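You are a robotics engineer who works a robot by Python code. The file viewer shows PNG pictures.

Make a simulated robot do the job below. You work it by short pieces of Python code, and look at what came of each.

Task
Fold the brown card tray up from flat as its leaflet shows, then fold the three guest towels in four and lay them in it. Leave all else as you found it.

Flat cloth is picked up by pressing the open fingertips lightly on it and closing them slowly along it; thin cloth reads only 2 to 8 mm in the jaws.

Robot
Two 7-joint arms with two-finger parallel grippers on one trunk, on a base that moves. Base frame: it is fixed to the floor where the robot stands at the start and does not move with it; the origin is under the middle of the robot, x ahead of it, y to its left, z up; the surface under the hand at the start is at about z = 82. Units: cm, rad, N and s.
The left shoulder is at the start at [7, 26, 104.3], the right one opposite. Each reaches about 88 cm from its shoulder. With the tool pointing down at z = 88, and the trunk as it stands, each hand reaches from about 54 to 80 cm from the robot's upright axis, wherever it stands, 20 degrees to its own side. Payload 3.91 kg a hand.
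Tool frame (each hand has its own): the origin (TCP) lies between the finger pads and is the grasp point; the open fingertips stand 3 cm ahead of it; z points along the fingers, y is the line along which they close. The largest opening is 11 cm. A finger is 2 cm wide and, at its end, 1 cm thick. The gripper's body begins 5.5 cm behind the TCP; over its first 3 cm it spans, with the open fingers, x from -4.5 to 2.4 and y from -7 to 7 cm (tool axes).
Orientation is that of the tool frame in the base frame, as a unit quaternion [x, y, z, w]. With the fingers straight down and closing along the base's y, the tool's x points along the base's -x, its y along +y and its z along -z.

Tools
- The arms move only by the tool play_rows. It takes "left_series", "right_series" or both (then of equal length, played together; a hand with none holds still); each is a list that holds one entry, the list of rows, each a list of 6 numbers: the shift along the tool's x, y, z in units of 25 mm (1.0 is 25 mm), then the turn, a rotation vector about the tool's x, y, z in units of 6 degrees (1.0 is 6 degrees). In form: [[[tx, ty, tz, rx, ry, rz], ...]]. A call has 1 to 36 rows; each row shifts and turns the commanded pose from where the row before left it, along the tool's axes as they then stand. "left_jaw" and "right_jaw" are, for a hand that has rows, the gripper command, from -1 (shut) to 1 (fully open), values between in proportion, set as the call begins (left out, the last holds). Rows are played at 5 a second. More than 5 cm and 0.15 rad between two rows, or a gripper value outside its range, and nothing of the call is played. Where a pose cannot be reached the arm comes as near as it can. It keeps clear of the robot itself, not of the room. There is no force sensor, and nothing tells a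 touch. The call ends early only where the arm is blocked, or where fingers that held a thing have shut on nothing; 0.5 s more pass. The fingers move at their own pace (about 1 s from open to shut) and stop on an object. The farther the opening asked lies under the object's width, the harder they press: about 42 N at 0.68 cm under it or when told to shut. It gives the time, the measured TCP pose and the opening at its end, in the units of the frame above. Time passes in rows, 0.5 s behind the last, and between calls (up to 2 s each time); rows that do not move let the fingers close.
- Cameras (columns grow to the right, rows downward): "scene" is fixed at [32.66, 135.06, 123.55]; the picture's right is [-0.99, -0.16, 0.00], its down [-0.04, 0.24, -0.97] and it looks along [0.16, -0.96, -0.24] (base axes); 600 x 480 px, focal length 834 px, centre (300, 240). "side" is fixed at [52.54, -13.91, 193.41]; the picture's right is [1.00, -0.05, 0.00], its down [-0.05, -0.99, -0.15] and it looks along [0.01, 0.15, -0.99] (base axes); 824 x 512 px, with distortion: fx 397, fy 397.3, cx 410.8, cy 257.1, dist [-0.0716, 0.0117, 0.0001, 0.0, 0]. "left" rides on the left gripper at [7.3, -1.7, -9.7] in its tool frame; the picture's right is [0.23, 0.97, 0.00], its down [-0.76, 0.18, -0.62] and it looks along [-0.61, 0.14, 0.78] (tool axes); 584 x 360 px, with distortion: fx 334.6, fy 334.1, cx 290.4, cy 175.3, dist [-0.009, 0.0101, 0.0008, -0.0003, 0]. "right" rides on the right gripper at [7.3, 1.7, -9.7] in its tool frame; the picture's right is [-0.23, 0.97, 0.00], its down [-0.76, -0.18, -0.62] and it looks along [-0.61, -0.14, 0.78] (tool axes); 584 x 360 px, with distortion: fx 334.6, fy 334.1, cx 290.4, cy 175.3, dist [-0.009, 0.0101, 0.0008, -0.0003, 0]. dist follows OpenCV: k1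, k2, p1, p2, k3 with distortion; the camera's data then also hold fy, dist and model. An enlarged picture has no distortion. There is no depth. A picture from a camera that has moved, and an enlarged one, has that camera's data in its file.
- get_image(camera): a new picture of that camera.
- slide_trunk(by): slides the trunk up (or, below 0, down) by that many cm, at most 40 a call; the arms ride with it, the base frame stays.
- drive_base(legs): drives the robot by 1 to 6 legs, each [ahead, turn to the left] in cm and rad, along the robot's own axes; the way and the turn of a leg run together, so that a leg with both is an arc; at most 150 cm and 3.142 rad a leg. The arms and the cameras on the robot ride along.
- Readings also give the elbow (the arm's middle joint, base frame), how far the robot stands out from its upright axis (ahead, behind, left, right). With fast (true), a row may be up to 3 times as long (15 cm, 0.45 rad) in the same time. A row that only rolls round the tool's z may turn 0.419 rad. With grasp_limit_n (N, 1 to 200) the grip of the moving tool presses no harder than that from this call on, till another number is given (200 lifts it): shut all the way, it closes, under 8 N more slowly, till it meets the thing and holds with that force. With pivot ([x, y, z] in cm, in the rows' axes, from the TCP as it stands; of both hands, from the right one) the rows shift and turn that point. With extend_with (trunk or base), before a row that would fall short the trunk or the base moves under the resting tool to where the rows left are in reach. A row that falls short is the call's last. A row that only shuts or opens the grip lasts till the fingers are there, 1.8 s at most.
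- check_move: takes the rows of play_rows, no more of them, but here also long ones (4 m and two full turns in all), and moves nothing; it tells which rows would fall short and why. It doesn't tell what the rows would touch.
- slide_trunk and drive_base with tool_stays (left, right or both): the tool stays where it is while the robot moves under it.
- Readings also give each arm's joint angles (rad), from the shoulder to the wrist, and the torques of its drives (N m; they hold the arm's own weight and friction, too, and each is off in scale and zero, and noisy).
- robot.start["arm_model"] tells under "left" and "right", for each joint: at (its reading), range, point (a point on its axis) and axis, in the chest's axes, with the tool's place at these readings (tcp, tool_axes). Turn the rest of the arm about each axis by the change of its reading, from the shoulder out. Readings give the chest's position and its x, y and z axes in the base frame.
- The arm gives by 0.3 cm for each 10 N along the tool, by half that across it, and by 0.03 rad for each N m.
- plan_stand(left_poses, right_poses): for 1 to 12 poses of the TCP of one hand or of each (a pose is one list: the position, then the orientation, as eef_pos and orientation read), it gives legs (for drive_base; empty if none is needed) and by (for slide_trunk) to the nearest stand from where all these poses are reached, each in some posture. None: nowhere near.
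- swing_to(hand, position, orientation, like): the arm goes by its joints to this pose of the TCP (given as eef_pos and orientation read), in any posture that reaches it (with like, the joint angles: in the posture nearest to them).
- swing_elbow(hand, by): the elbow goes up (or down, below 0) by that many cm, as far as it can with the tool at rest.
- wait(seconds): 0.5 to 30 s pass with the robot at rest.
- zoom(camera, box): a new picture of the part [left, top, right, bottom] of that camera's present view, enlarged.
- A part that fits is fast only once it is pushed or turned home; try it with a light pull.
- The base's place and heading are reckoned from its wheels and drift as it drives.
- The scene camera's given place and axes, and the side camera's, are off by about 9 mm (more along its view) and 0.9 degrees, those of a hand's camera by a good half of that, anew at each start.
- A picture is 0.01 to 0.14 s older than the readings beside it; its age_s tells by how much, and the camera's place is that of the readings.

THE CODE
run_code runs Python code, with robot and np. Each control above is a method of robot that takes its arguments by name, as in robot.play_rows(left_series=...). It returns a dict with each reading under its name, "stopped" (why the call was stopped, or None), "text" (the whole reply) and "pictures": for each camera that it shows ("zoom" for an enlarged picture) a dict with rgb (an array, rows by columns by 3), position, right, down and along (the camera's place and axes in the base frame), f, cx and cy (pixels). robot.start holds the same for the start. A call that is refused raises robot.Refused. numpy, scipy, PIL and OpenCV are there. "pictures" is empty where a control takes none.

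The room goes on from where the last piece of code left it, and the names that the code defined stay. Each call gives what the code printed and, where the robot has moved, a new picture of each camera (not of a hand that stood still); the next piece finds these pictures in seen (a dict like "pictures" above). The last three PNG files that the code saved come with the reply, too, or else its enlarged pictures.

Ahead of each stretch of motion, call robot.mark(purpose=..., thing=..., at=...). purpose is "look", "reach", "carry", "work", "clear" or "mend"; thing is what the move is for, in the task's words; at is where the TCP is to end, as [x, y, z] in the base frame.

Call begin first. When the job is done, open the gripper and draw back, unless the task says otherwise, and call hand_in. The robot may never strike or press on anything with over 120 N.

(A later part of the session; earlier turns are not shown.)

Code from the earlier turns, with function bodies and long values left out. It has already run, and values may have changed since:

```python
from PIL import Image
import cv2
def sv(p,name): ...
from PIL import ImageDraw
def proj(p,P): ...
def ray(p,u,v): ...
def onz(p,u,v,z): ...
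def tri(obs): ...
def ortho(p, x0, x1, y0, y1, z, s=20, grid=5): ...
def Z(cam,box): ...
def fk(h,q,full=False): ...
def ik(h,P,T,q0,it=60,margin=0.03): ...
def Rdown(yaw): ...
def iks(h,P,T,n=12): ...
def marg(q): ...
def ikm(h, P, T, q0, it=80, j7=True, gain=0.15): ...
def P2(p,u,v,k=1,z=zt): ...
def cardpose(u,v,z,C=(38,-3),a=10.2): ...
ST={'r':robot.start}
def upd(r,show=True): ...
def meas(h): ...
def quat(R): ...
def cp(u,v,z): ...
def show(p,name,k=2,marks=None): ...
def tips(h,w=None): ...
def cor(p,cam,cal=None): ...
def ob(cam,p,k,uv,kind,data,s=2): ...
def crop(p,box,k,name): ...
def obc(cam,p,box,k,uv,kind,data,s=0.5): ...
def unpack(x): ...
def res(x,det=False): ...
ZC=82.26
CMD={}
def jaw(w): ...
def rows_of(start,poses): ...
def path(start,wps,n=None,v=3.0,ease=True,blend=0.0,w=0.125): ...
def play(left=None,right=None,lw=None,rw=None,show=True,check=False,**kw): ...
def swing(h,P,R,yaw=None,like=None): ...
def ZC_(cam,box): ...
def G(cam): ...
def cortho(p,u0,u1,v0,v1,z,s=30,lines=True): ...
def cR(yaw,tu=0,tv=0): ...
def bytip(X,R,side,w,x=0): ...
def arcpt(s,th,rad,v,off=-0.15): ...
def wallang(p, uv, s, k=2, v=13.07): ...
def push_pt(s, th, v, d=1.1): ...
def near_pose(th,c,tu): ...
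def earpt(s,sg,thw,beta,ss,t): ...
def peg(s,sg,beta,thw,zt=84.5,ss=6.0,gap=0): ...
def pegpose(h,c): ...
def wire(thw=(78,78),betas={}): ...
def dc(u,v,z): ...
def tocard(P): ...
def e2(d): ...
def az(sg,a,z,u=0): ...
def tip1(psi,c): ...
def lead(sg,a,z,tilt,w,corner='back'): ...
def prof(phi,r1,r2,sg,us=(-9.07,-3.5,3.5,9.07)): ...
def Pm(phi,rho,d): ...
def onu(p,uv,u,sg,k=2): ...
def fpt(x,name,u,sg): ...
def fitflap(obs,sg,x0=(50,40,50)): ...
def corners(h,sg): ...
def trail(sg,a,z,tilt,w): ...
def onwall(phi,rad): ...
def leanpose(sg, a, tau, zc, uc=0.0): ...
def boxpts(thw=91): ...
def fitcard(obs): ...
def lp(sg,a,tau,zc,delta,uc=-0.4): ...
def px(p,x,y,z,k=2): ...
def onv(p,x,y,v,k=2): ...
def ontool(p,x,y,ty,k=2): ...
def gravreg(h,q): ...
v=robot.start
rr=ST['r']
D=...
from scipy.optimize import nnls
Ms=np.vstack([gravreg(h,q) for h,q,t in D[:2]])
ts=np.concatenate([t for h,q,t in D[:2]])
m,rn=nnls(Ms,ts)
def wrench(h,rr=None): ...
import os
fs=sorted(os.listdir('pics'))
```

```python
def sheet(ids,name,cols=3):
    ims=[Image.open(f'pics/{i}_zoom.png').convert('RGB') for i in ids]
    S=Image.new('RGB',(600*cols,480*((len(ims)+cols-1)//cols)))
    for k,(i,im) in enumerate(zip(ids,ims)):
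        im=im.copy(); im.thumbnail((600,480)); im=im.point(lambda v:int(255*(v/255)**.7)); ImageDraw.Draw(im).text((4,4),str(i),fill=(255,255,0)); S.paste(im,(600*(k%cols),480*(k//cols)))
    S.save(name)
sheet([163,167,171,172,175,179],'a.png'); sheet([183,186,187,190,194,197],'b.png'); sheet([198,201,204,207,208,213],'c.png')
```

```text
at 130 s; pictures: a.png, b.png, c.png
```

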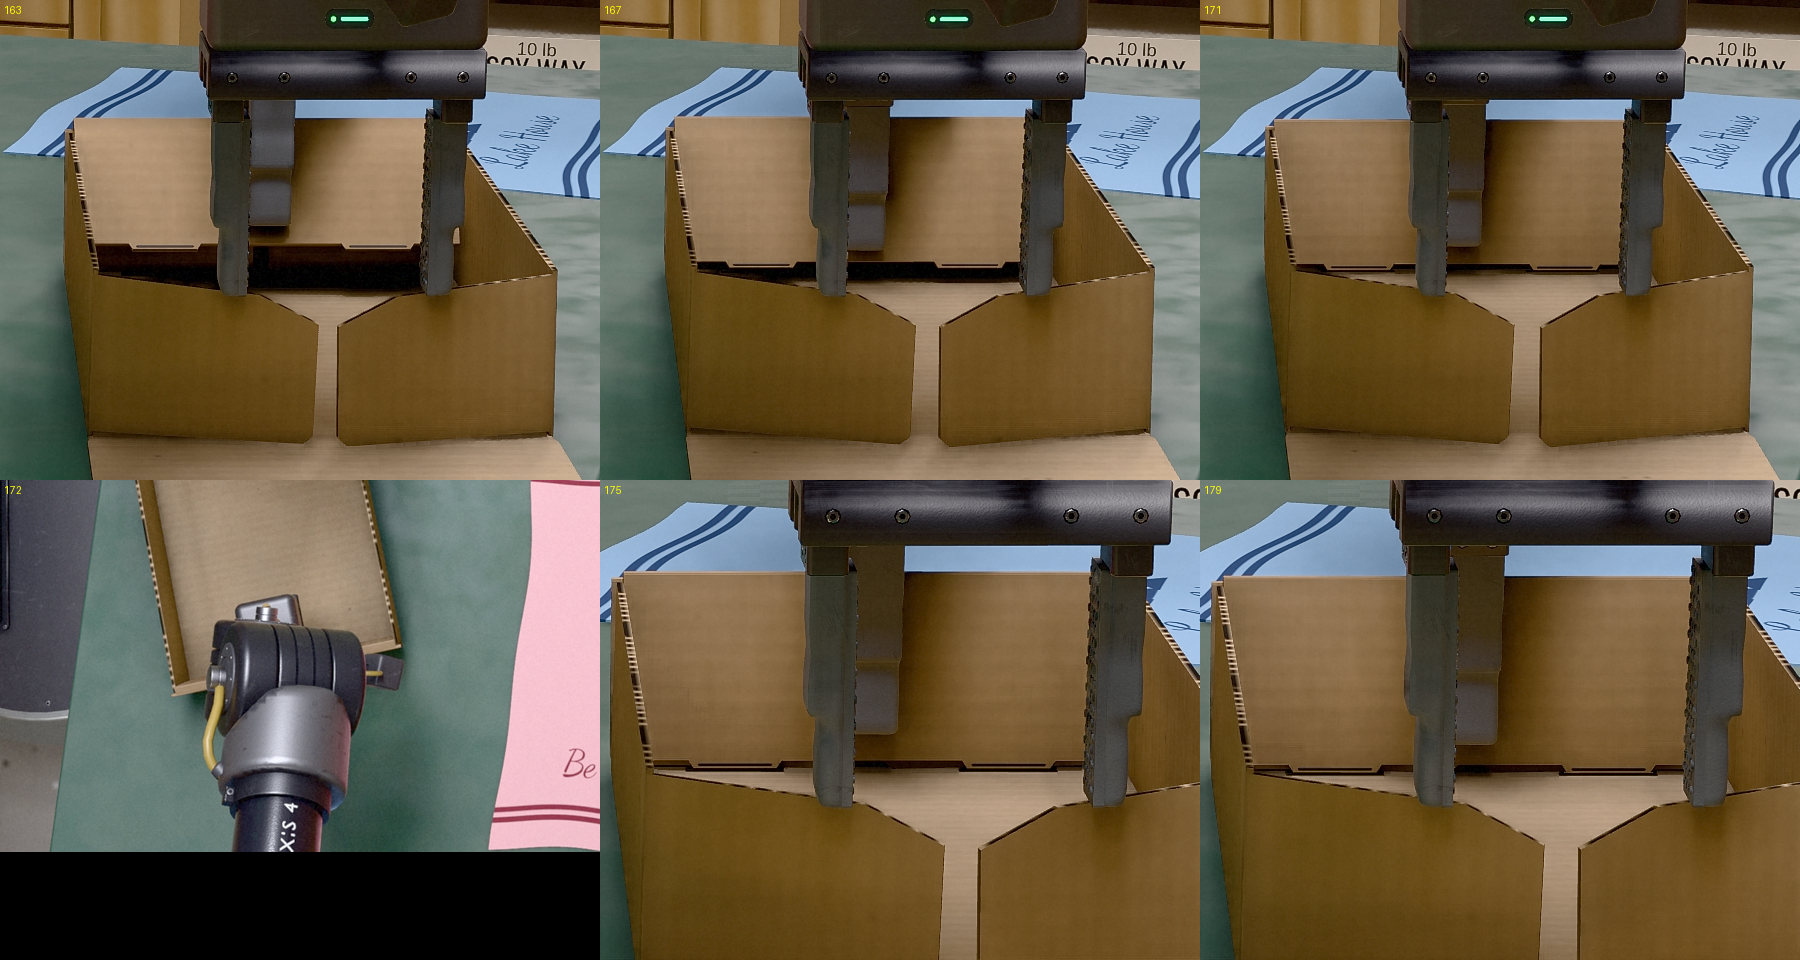

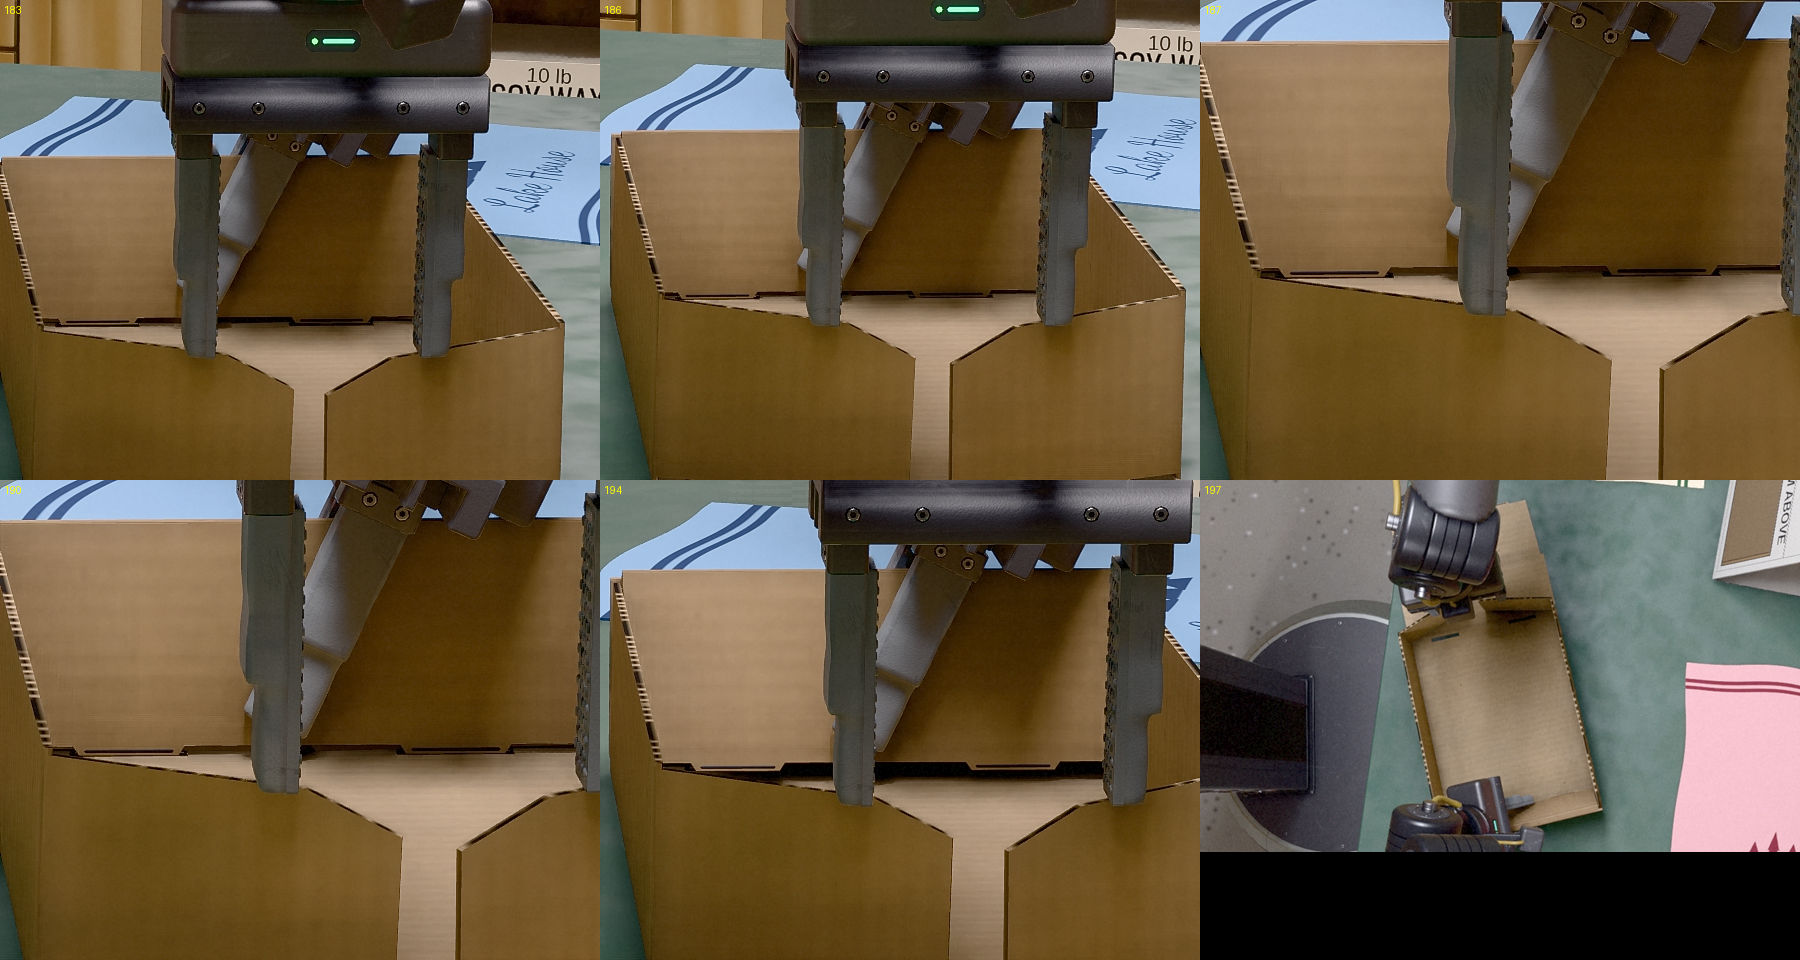

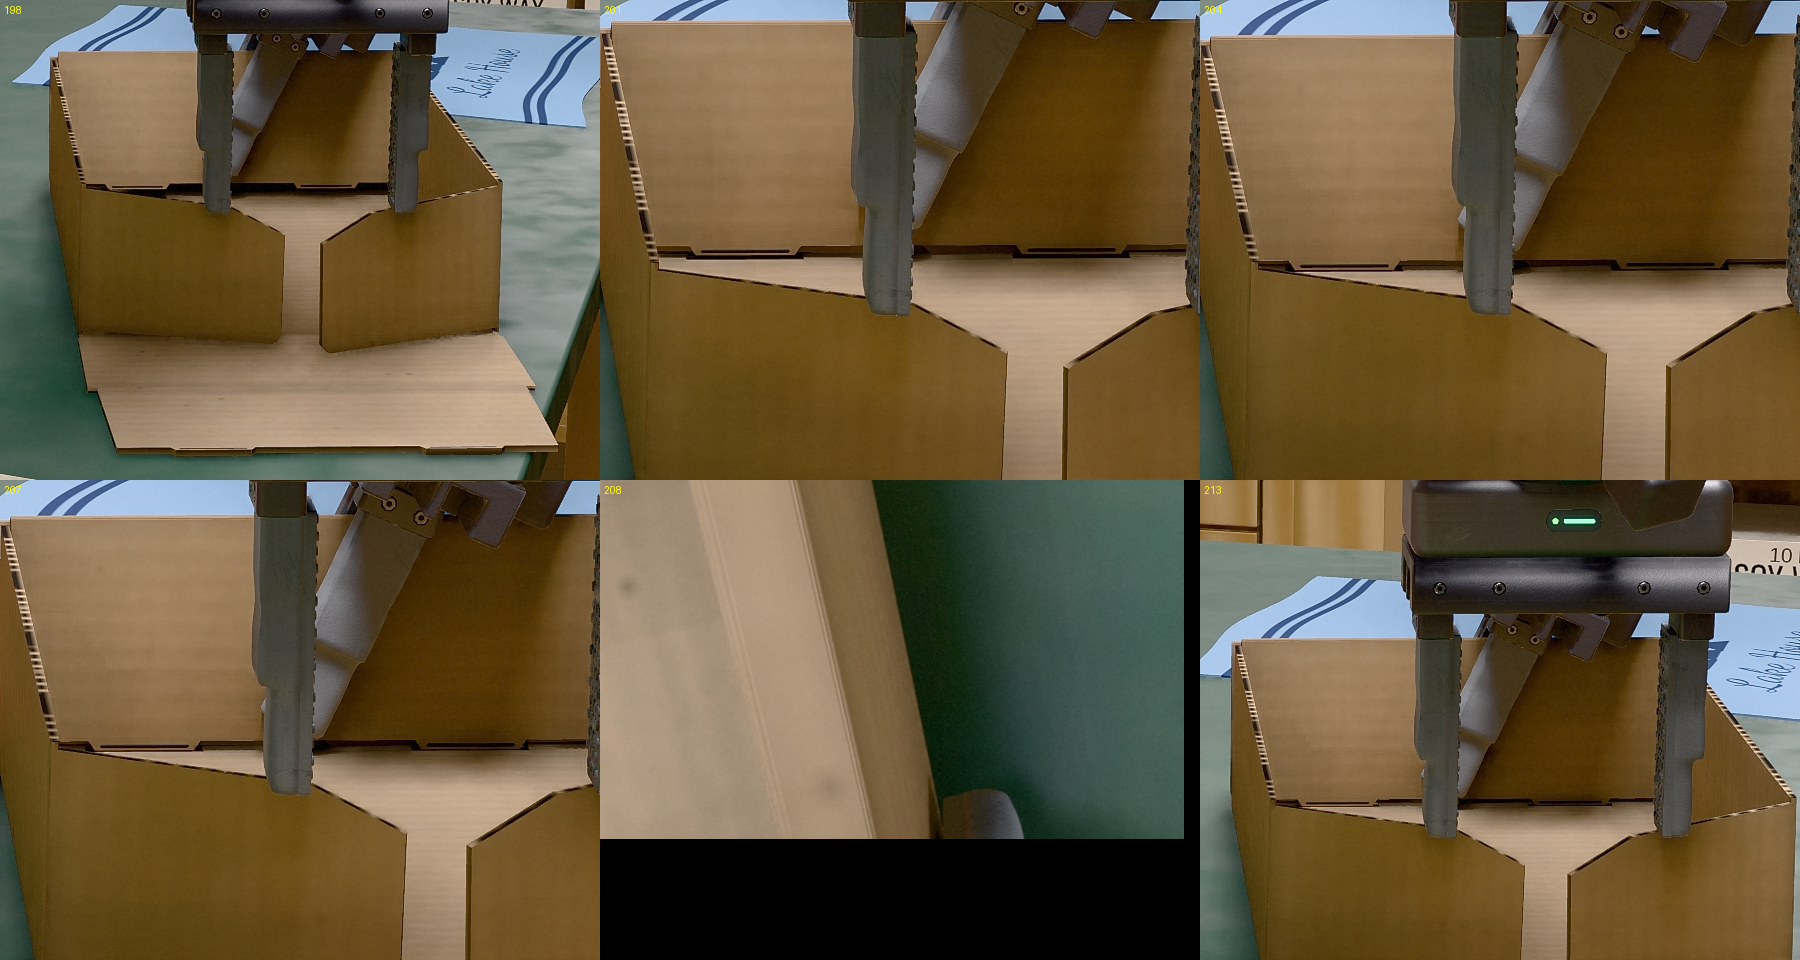

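```python
import json
print(open('pics/190_zoom.json').read()[:600])
def loadp(i):
    d=json.load(open(f'pics/{i}_zoom.json')); d=d.get('camera',d) if isinstance(d.get('camera',None),dict) else d
    p={k:(np.array(v) if isinstance(v,list) else v) for k,v in d.items()}; p['rgb']=np.array(Image.open(f'pics/{i}_zoom.png').convert('RGB')); return p
p=loadp(190); print(p.keys())
```

```text
{"position": [32.66, 135.06, 123.55], "right": [-0.9866, -0.163, 0.0], "down": [-0.0396, 0.2397, -0.97], "along": [0.1581, -0.9571, -0.243], "f": 5006.1, "cx": -210.0, "cy": 150.0, "age_s": 0.029}
dict_keys(['position', 'right', 'down', 'along', 'f', 'cx', 'cy', 'age_s', 'rgb'])
at 130 s; pictures: none, as the robot has not moved
```

```python
ids=[171,175,179,183,186,187,190,194,201,204,207,218]
S=Image.new('RGB',(1800,1200))
for k,i in enumerate(ids):
    p=loadp(i); s=p['f']/834
    # common frame: scene px 398..432, 251..268
    X,Y=np.meshgrid(398+np.arange(600)/17.6,251+np.arange(300)/17.6)
    im=cv2.remap(p['rgb'],((X-300)*s+p['cx']).astype(np.float32),((Y-240)*s+p['cy']).astype(np.float32),cv2.INTER_CUBIC)
    im=Image.fromarray(im).point(lambda v:int(255*(v/255)**.5)); ImageDraw.Draw(im).text((4,4),str(i),fill=(255,255,0)); S.paste(im,(600*(k%3),300*(k//3)))
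S.save('a.png')
```

```text
at 130 s; pictures: a.png
```

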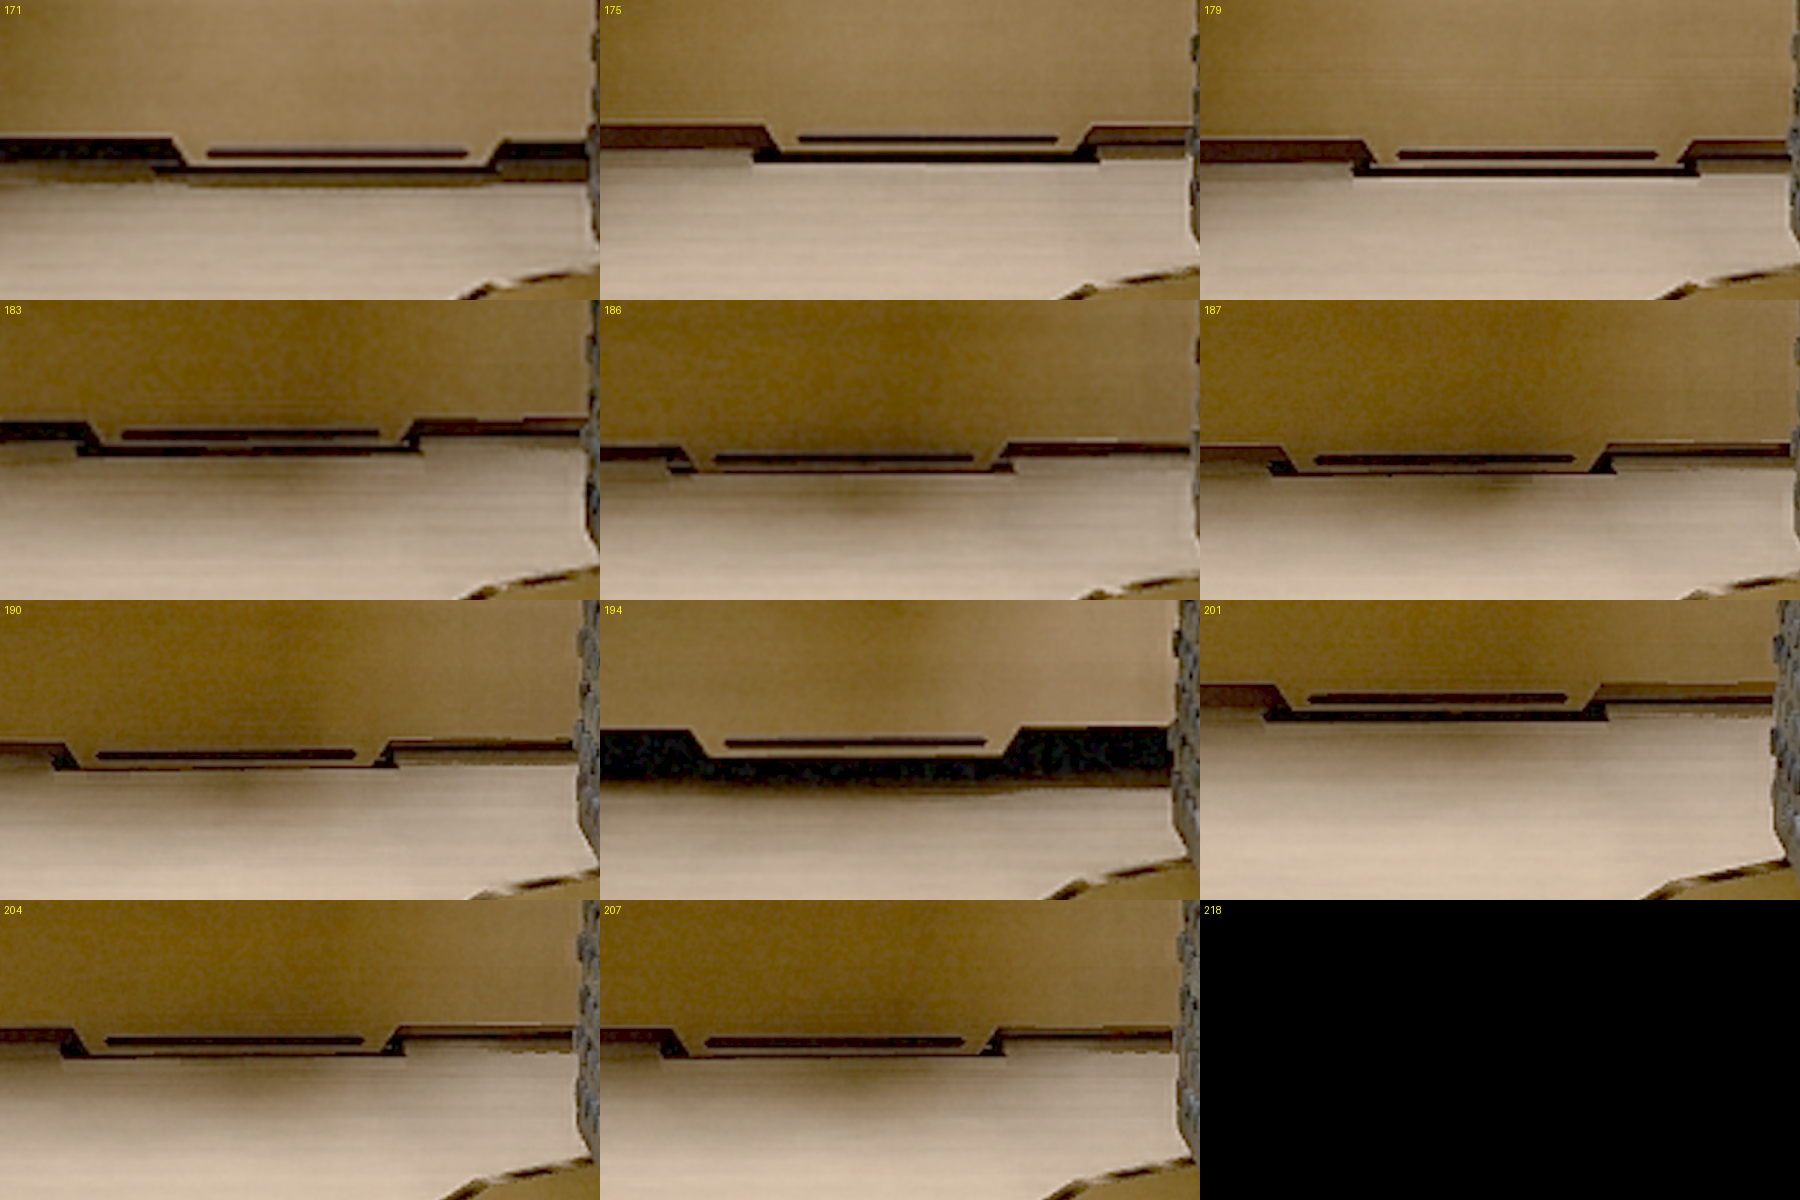

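```python
def reach(h,P,R,q0=None):
    rr=ST['r']; A=np.array(rr['chest axes']); q0=np.array(rr[h+'_joint angles']) if q0 is None else q0
    q,e=ikm(h,A@(np.array(P)-rr['chest position']),A@R,q0); return q,e,marg(q)
def rimpose(sg,u,v,z,tilt,yaw):
    # shut fingertips; their lowest edge at (u,v,z); fingers lean outward (toward sg*v) by tilt
    R=cR(yaw,tv=sg*tilt); 
    if yaw==180: loc=np.array([0,sg*0.7,2.7]); rad=.3
    else:
        loc=np.array([.5,0,2.5]); rad=.5
    return (cp(u,v,z)+[0,0,rad]-R@loc,R)
for yaw in (270,):
  for tilt in (20,25,30,35,40):
    P,R=rimpose(-1,7,-12.55,89.3,tilt,yaw); print(yaw,tilt,P,R[:,0],R[:,2]); print('   ',*reach('left',P,R))
pa=ZC_('side',[380,320,410,338]); show(pa,'a.png',k=1)
p=ZC_('scene',[366,245,391,272]); show(p,'b.png',k=1)
```

```text
270 20 [ 47.845 -15.469  92.32 ] [-0.16   0.926 -0.342] [ 0.058 -0.337 -0.94 ]
    [ 1.232 -0.209 -1.77   1.116 -0.957 -0.2    1.42 ] 3.2299777306028592e-09 [1.735 0.192 0.796 1.081 0.509 1.807 1.582]
270 25 [ 47.808 -15.254  92.277] [-0.154  0.893 -0.423] [ 0.072 -0.416 -0.906]
    [ 1.196 -0.137 -1.736  1.198 -0.882 -0.244  1.378] 4.651776940691571e-09 [1.771 0.265 0.83  1.164 0.585 1.763 1.624]
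270 30 [ 47.771 -15.044  92.215] [-0.148  0.853 -0.5  ] [ 0.085 -0.493 -0.866]
    [ 1.155 -0.071 -1.706  1.264 -0.8   -0.273  1.32 ] 6.5658215580831445e-09 [1.812 0.331 0.86  1.229 0.666 1.734 1.682]
270 35 [ 47.736 -14.839  92.135] [-0.14   0.807 -0.574] [ 0.098 -0.565 -0.819]
    [ 1.111 -0.012 -1.681  1.315 -0.713 -0.285  1.251] 8.752170956160572e-09 [1.856 0.39  0.885 1.198 0.753 1.722 1.751]
270 40 [ 47.702 -14.643  92.037] [-0.131  0.755 -0.643] [ 0.11  -0.633 -0.766]
    [ 1.067  0.04  -1.663  1.352 -0.619 -0.279  1.178] 1.1521936726225924e-08 [1.9   0.442 0.903 1.161 0.847 1.729 1.824]
at 130 s; pictures: a.png, b.png
```

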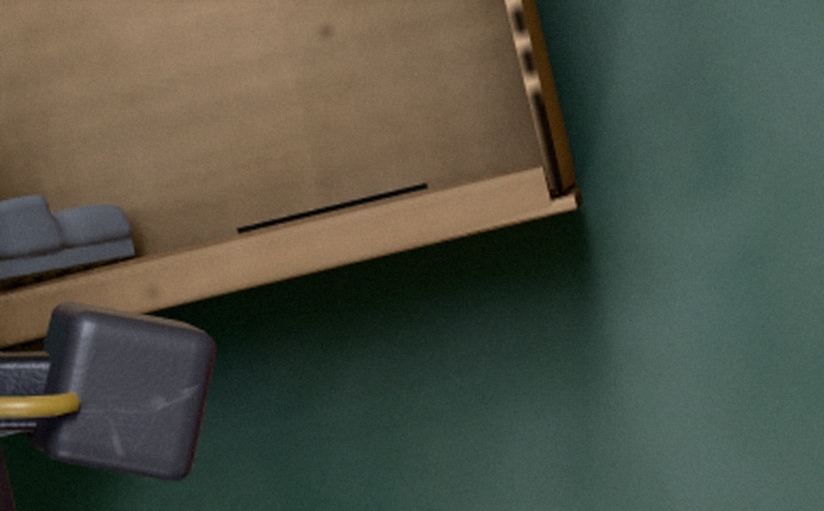

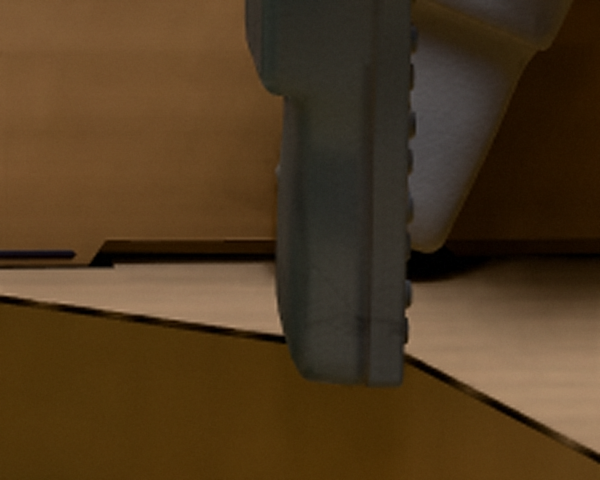

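```python
HOV=rimpose(-1,7.4,-12.55,90.5,33,270)
P0,R0=CMD['left']
wp=[(P0+[0,0,2.2],R0),(cp(7.6,1,95),cR(270,tv=-20)),(HOV[0]+[0,0,.8],HOV[1]),HOV]
seq=path(CMD['left'],wp,v=3.0,blend=1.5); print(len(seq))
t=play(left=seq,check=True)
if 'short' not in t or 'no row' in t.lower() or 'none' in t.lower():
    robot.mark(purpose='reach',thing='top of the right inner wall of the card tray',at=list(map(float,HOV[0])))
    r=play(left=seq,lw=0)
    p=ZC_('scene',[325,195,425,275]); show(p,'a.png',k=2)
    p=G('left'); show(p,'b.png',k=2,marks=[cp(7.4,-12.55,89.75),cp(6.96,-12.43,ZC),cp(3.3,-12.43,ZC)])
```

```text
15
every row is in reach
t 133.7 stopped None
  left [ 48.16 -14.83  93.22] [0.618, 0.733, -0.182, 0.217] w 0.0 q [ 1.243 -0.052 -1.852  1.332 -0.651 -0.208  1.419] tau [16.26 -1.92  8.49  2.26  1.13 -0.04 -0.02]
  right [ 40.39 -17.6   85.57] [0.977, 0.089, 0.196, 0.008] w 1.18 q [ 1.18   0.435 -2.112  1.953 -0.902 -0.965 -0.382] tau [ 7.19  4.51 -1.51 -0.58 -0.77 -0.34  0.21]
  TEXT: ["left joints allow a turn about the tool's z of: [4.887, -2.443]"]
   left rows 15 meas-cmd [ 0.016  0.022 -0.149] [ 0.098 -0.065 -0.06 ]
at 134 s; pictures: scene, left, side, a.png, b.png
```

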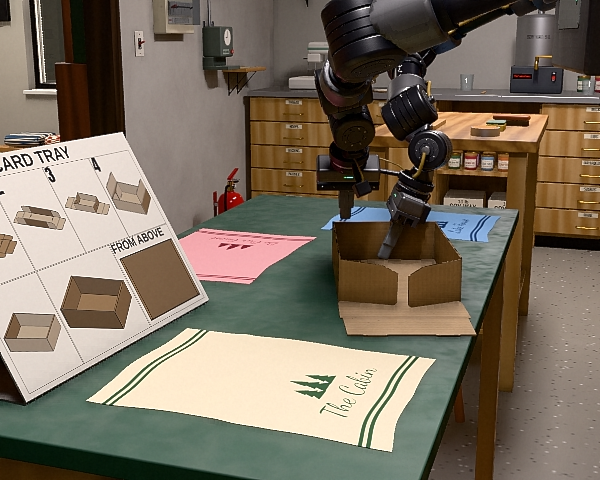

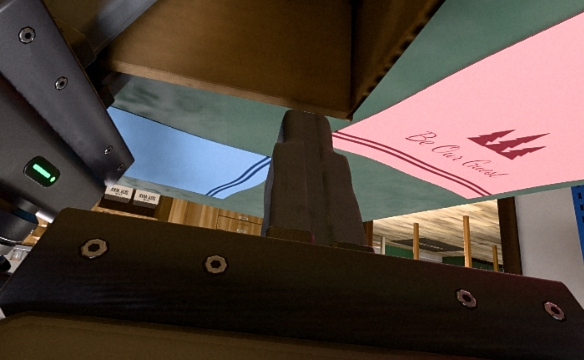

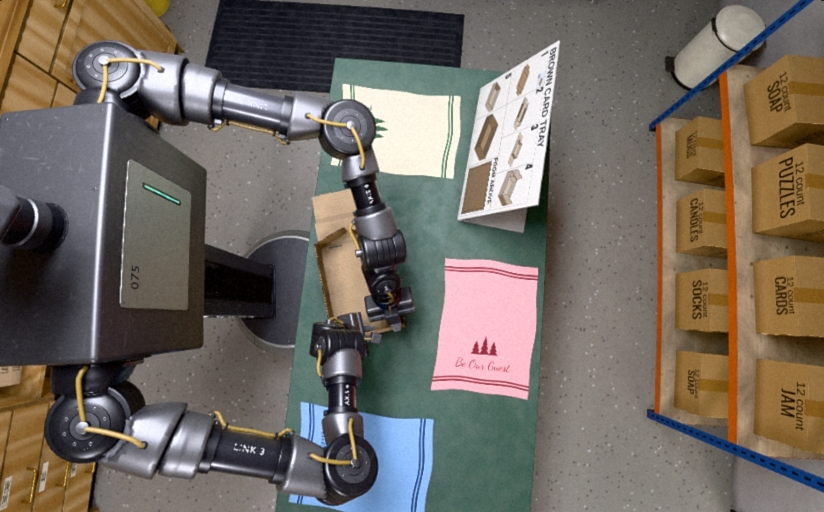

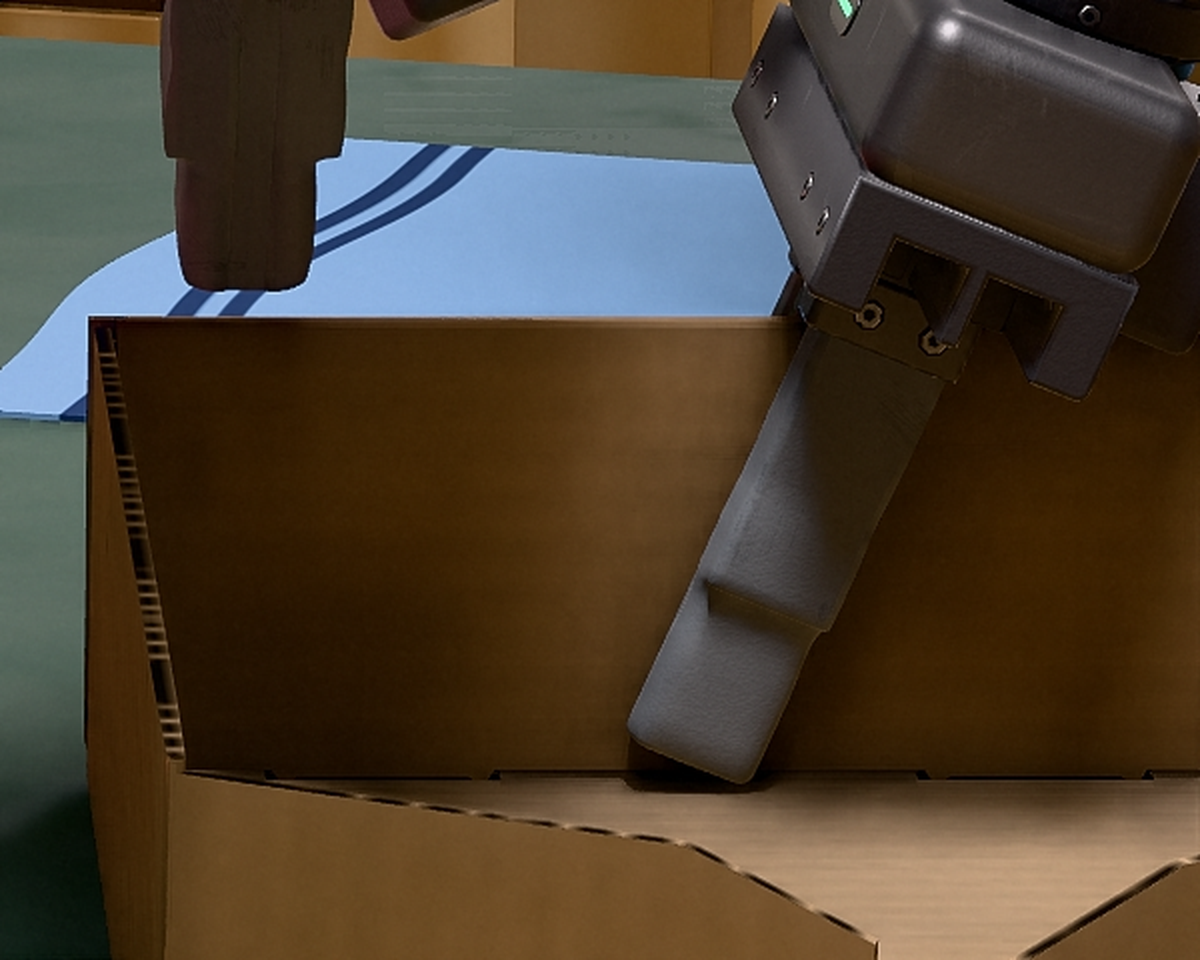

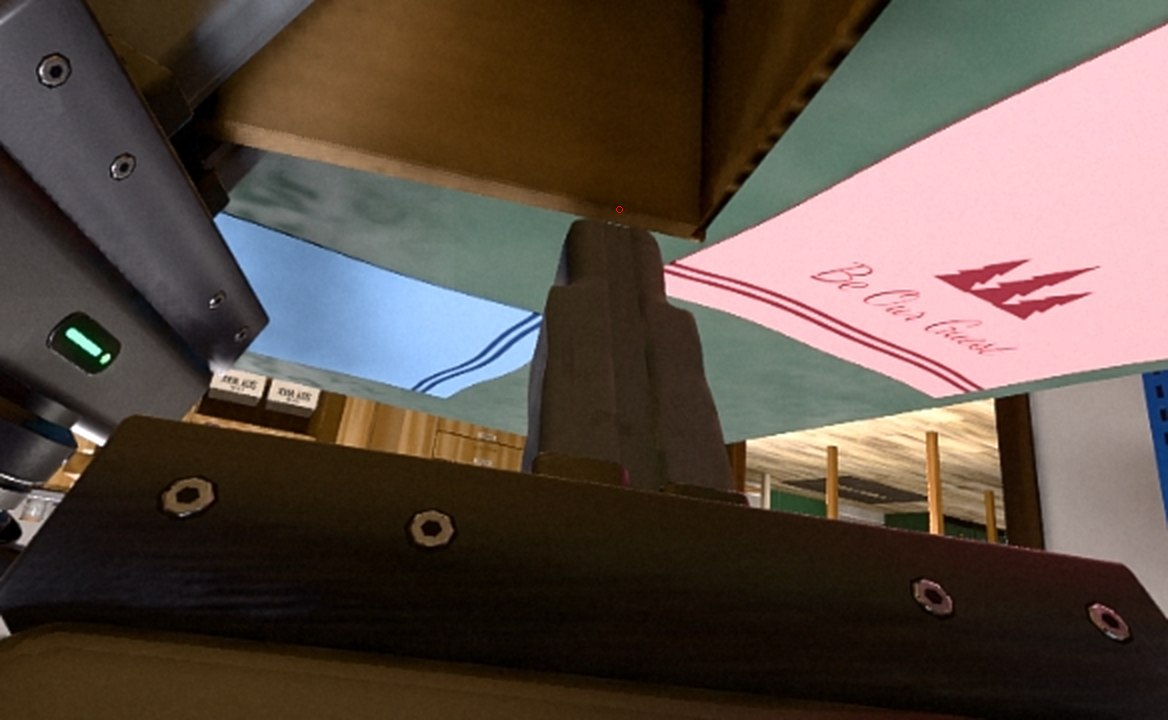

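```python
p=ZC_('scene',[333,245,383,275]); show(p,'a.png',k=2)
p=ZC_('scene',[390,245,440,275]); show(p,'b.png',k=2)
p=ZC_('scene',[326,215,351,240]); show(p,'c.png',k=2)
```

```text
at 134 s; pictures: a.png, b.png, c.png
```

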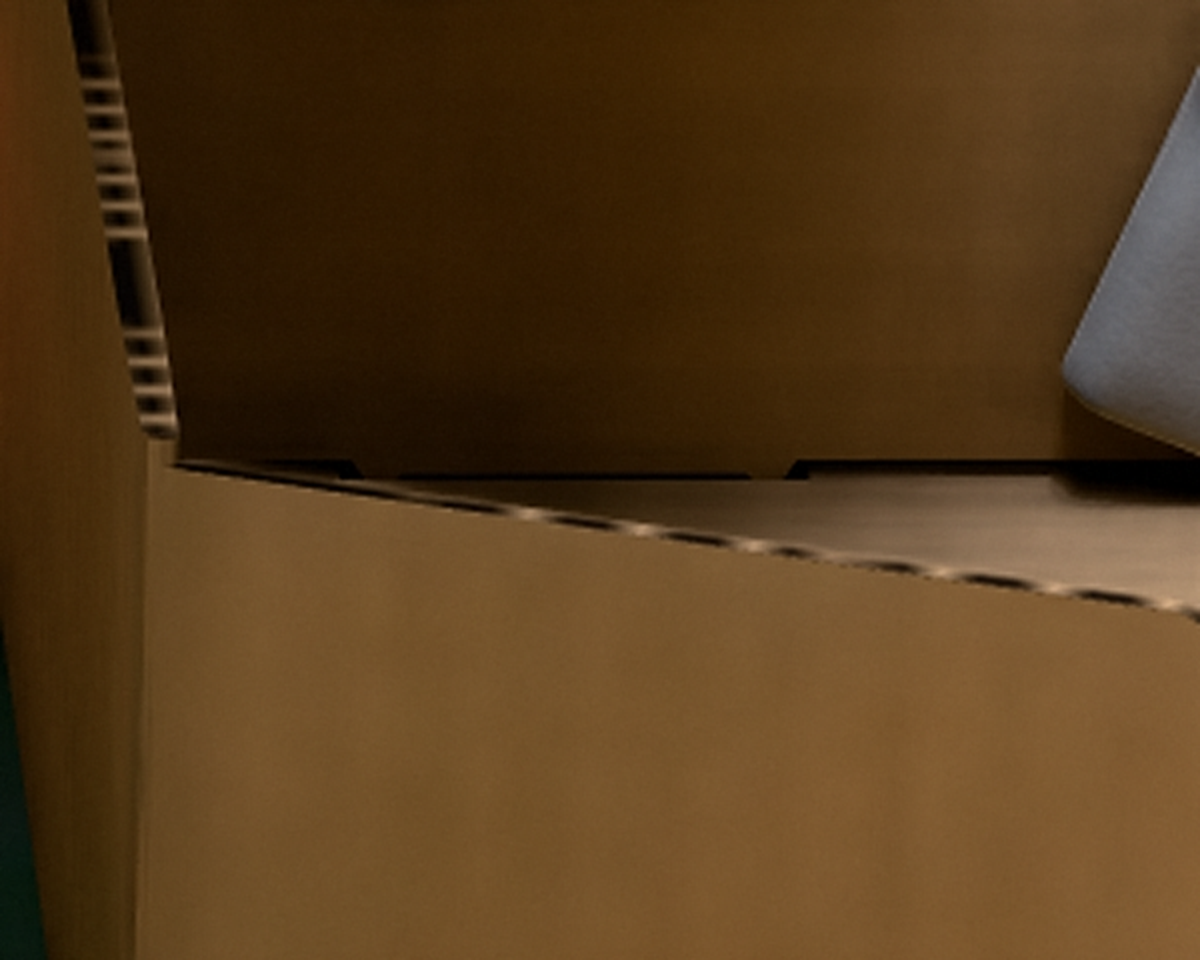

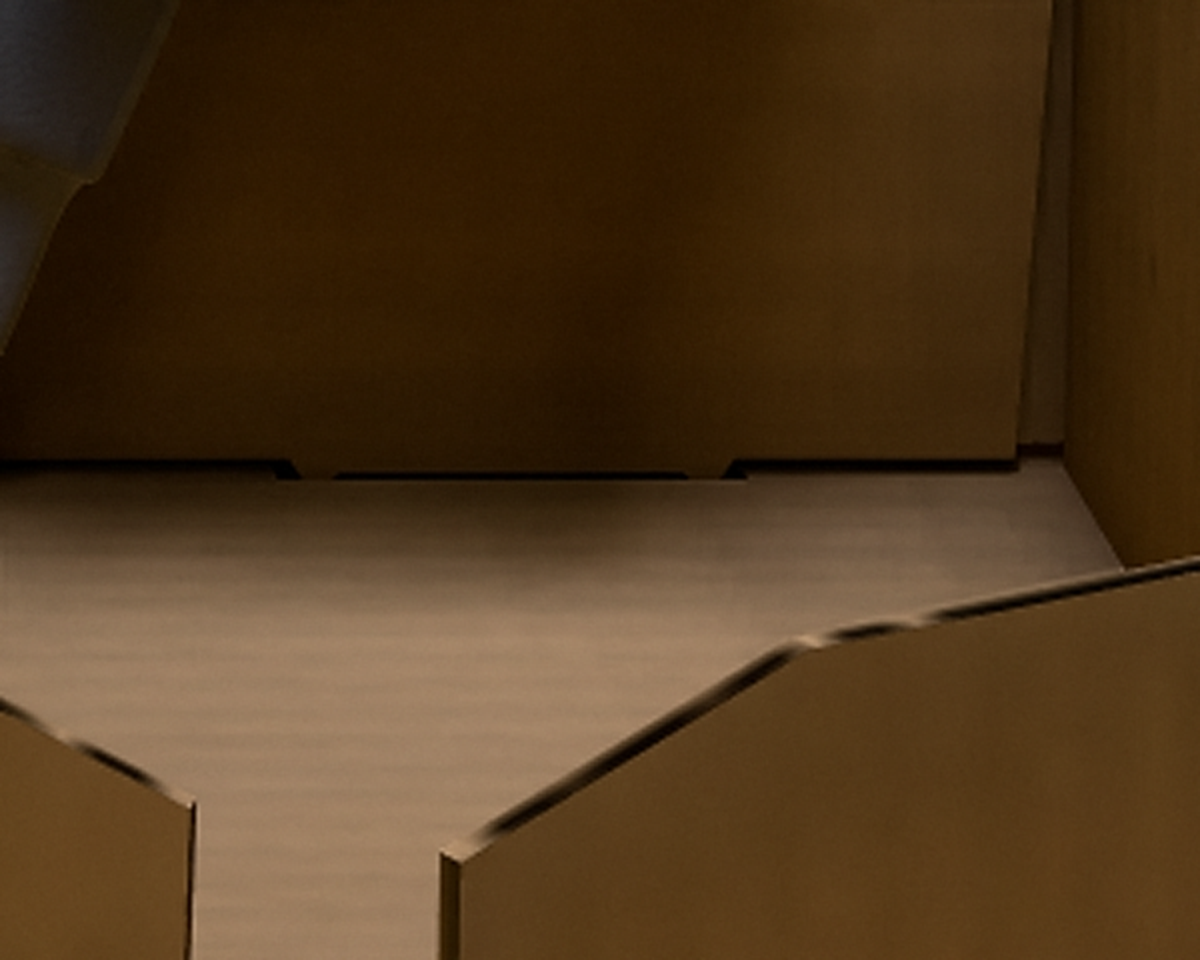

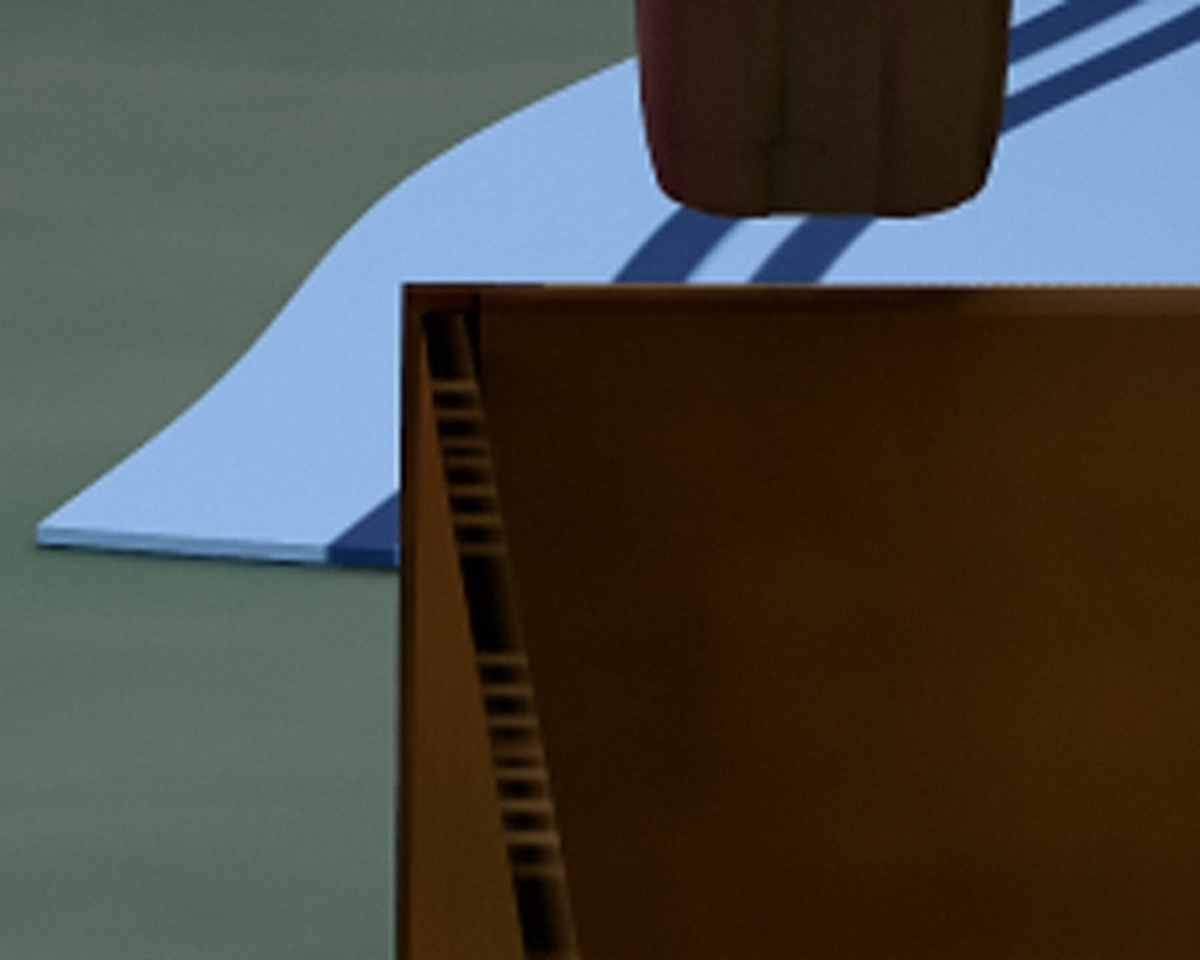

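```python
pc=p
pl=ZC_('left',[250,70,380,150]); show(pl,'a.png',k=2,marks=[cp(9.38,-12.62,89.6),cp(9.38,-13.3,89.5),cp(7.4,-12.62,89.6),cp(7.4,-12.82,89.6),cp(5,-12.82,89.6)])
ps=ZC_('side',[305,180,420,345]); show(ps,'b.png',k=2)
P,R=meas('right');w=ST['r']['right_width']
for nm,l in (('inner pad tip',[0,-w/2,3]),('inner pad top',[0,-w/2,-4]),('outer pad tip',[0,w/2,3]),('outer pad top',[0,w/2,-4])): print(nm,tocard(P+R@l))
```

```text
inner pad tip [  0.436 -12.544  82.771]
inner pad top [ -2.236 -12.218  89.233]
outer pad tip [  0.436 -13.722  82.83 ]
outer pad top [ -2.236 -13.397  89.292]
at 134 s; pictures: a.png, b.png
```

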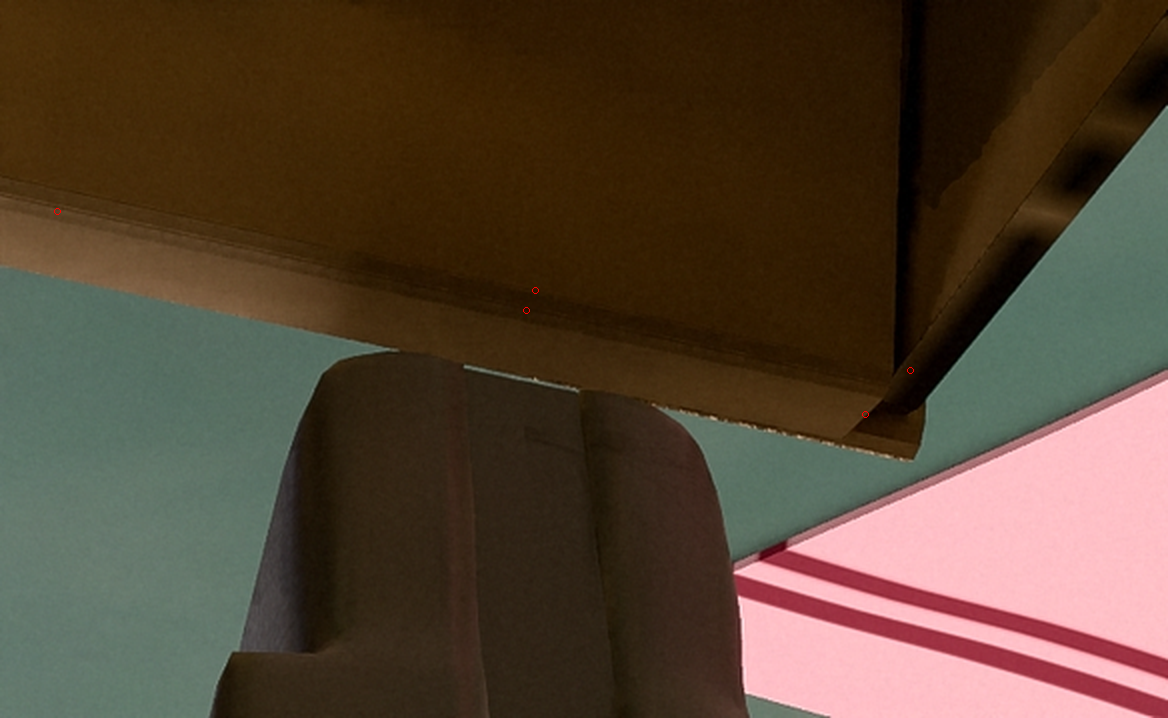

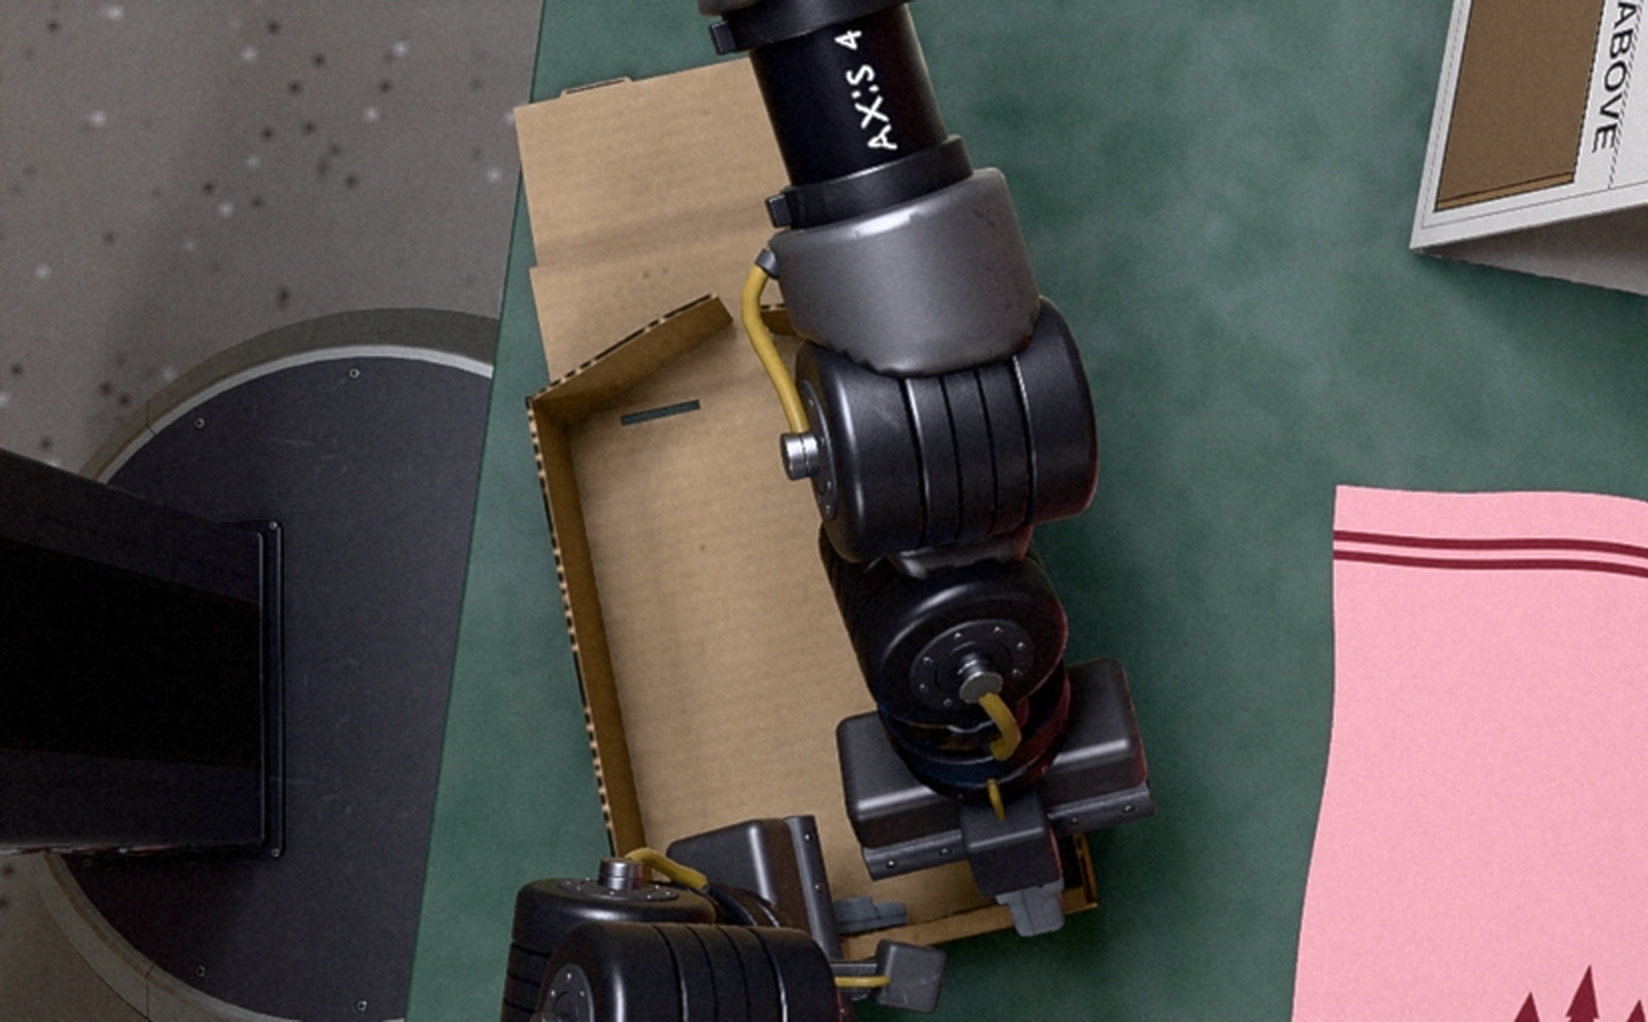

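```python
tgt=rimpose(-1,7.2,-12.8,88.65,33,270)
robot.mark(purpose='work',thing='right inner wall of the card tray: press its top home',at=list(map(float,tgt[0])))
r=play(left=path(CMD['left'],[(rimpose(-1,7.2,-12.8,89.8,33,270)),tgt],n=4,ease=False))
p=ZC_('scene',[333,245,383,275]); show(p,'a.png',k=2)
p=ZC_('scene',[325,195,425,275]); show(p,'b.png',k=2)
```

```text
t 134.8 stopped None
  left [ 48.1  -15.03  92.47] [0.617, 0.732, -0.184, 0.223] w 0.0 q [ 1.222 -0.058 -1.855  1.304 -0.628 -0.206  1.393] tau [ 8.34 -1.22  0.53  0.44 -1.57 -0.09 -0.13]
  right [ 40.38 -17.61  85.52] [0.977, 0.09, 0.194, 0.011] w 1.21 q [ 1.182  0.433 -2.114  1.946 -0.899 -0.956 -0.389] tau [ 6.82  2.55 -0.69  1.13  0.13 -0.05  0.15]
  TEXT: ["left joints allow a turn about the tool's z of: [4.887, -2.443]"]
   left rows 4 meas-cmd [0.11  0.103 0.951] [-0.541 -0.431  0.029]
at 135 s; pictures: scene, left, side, a.png, b.png
```

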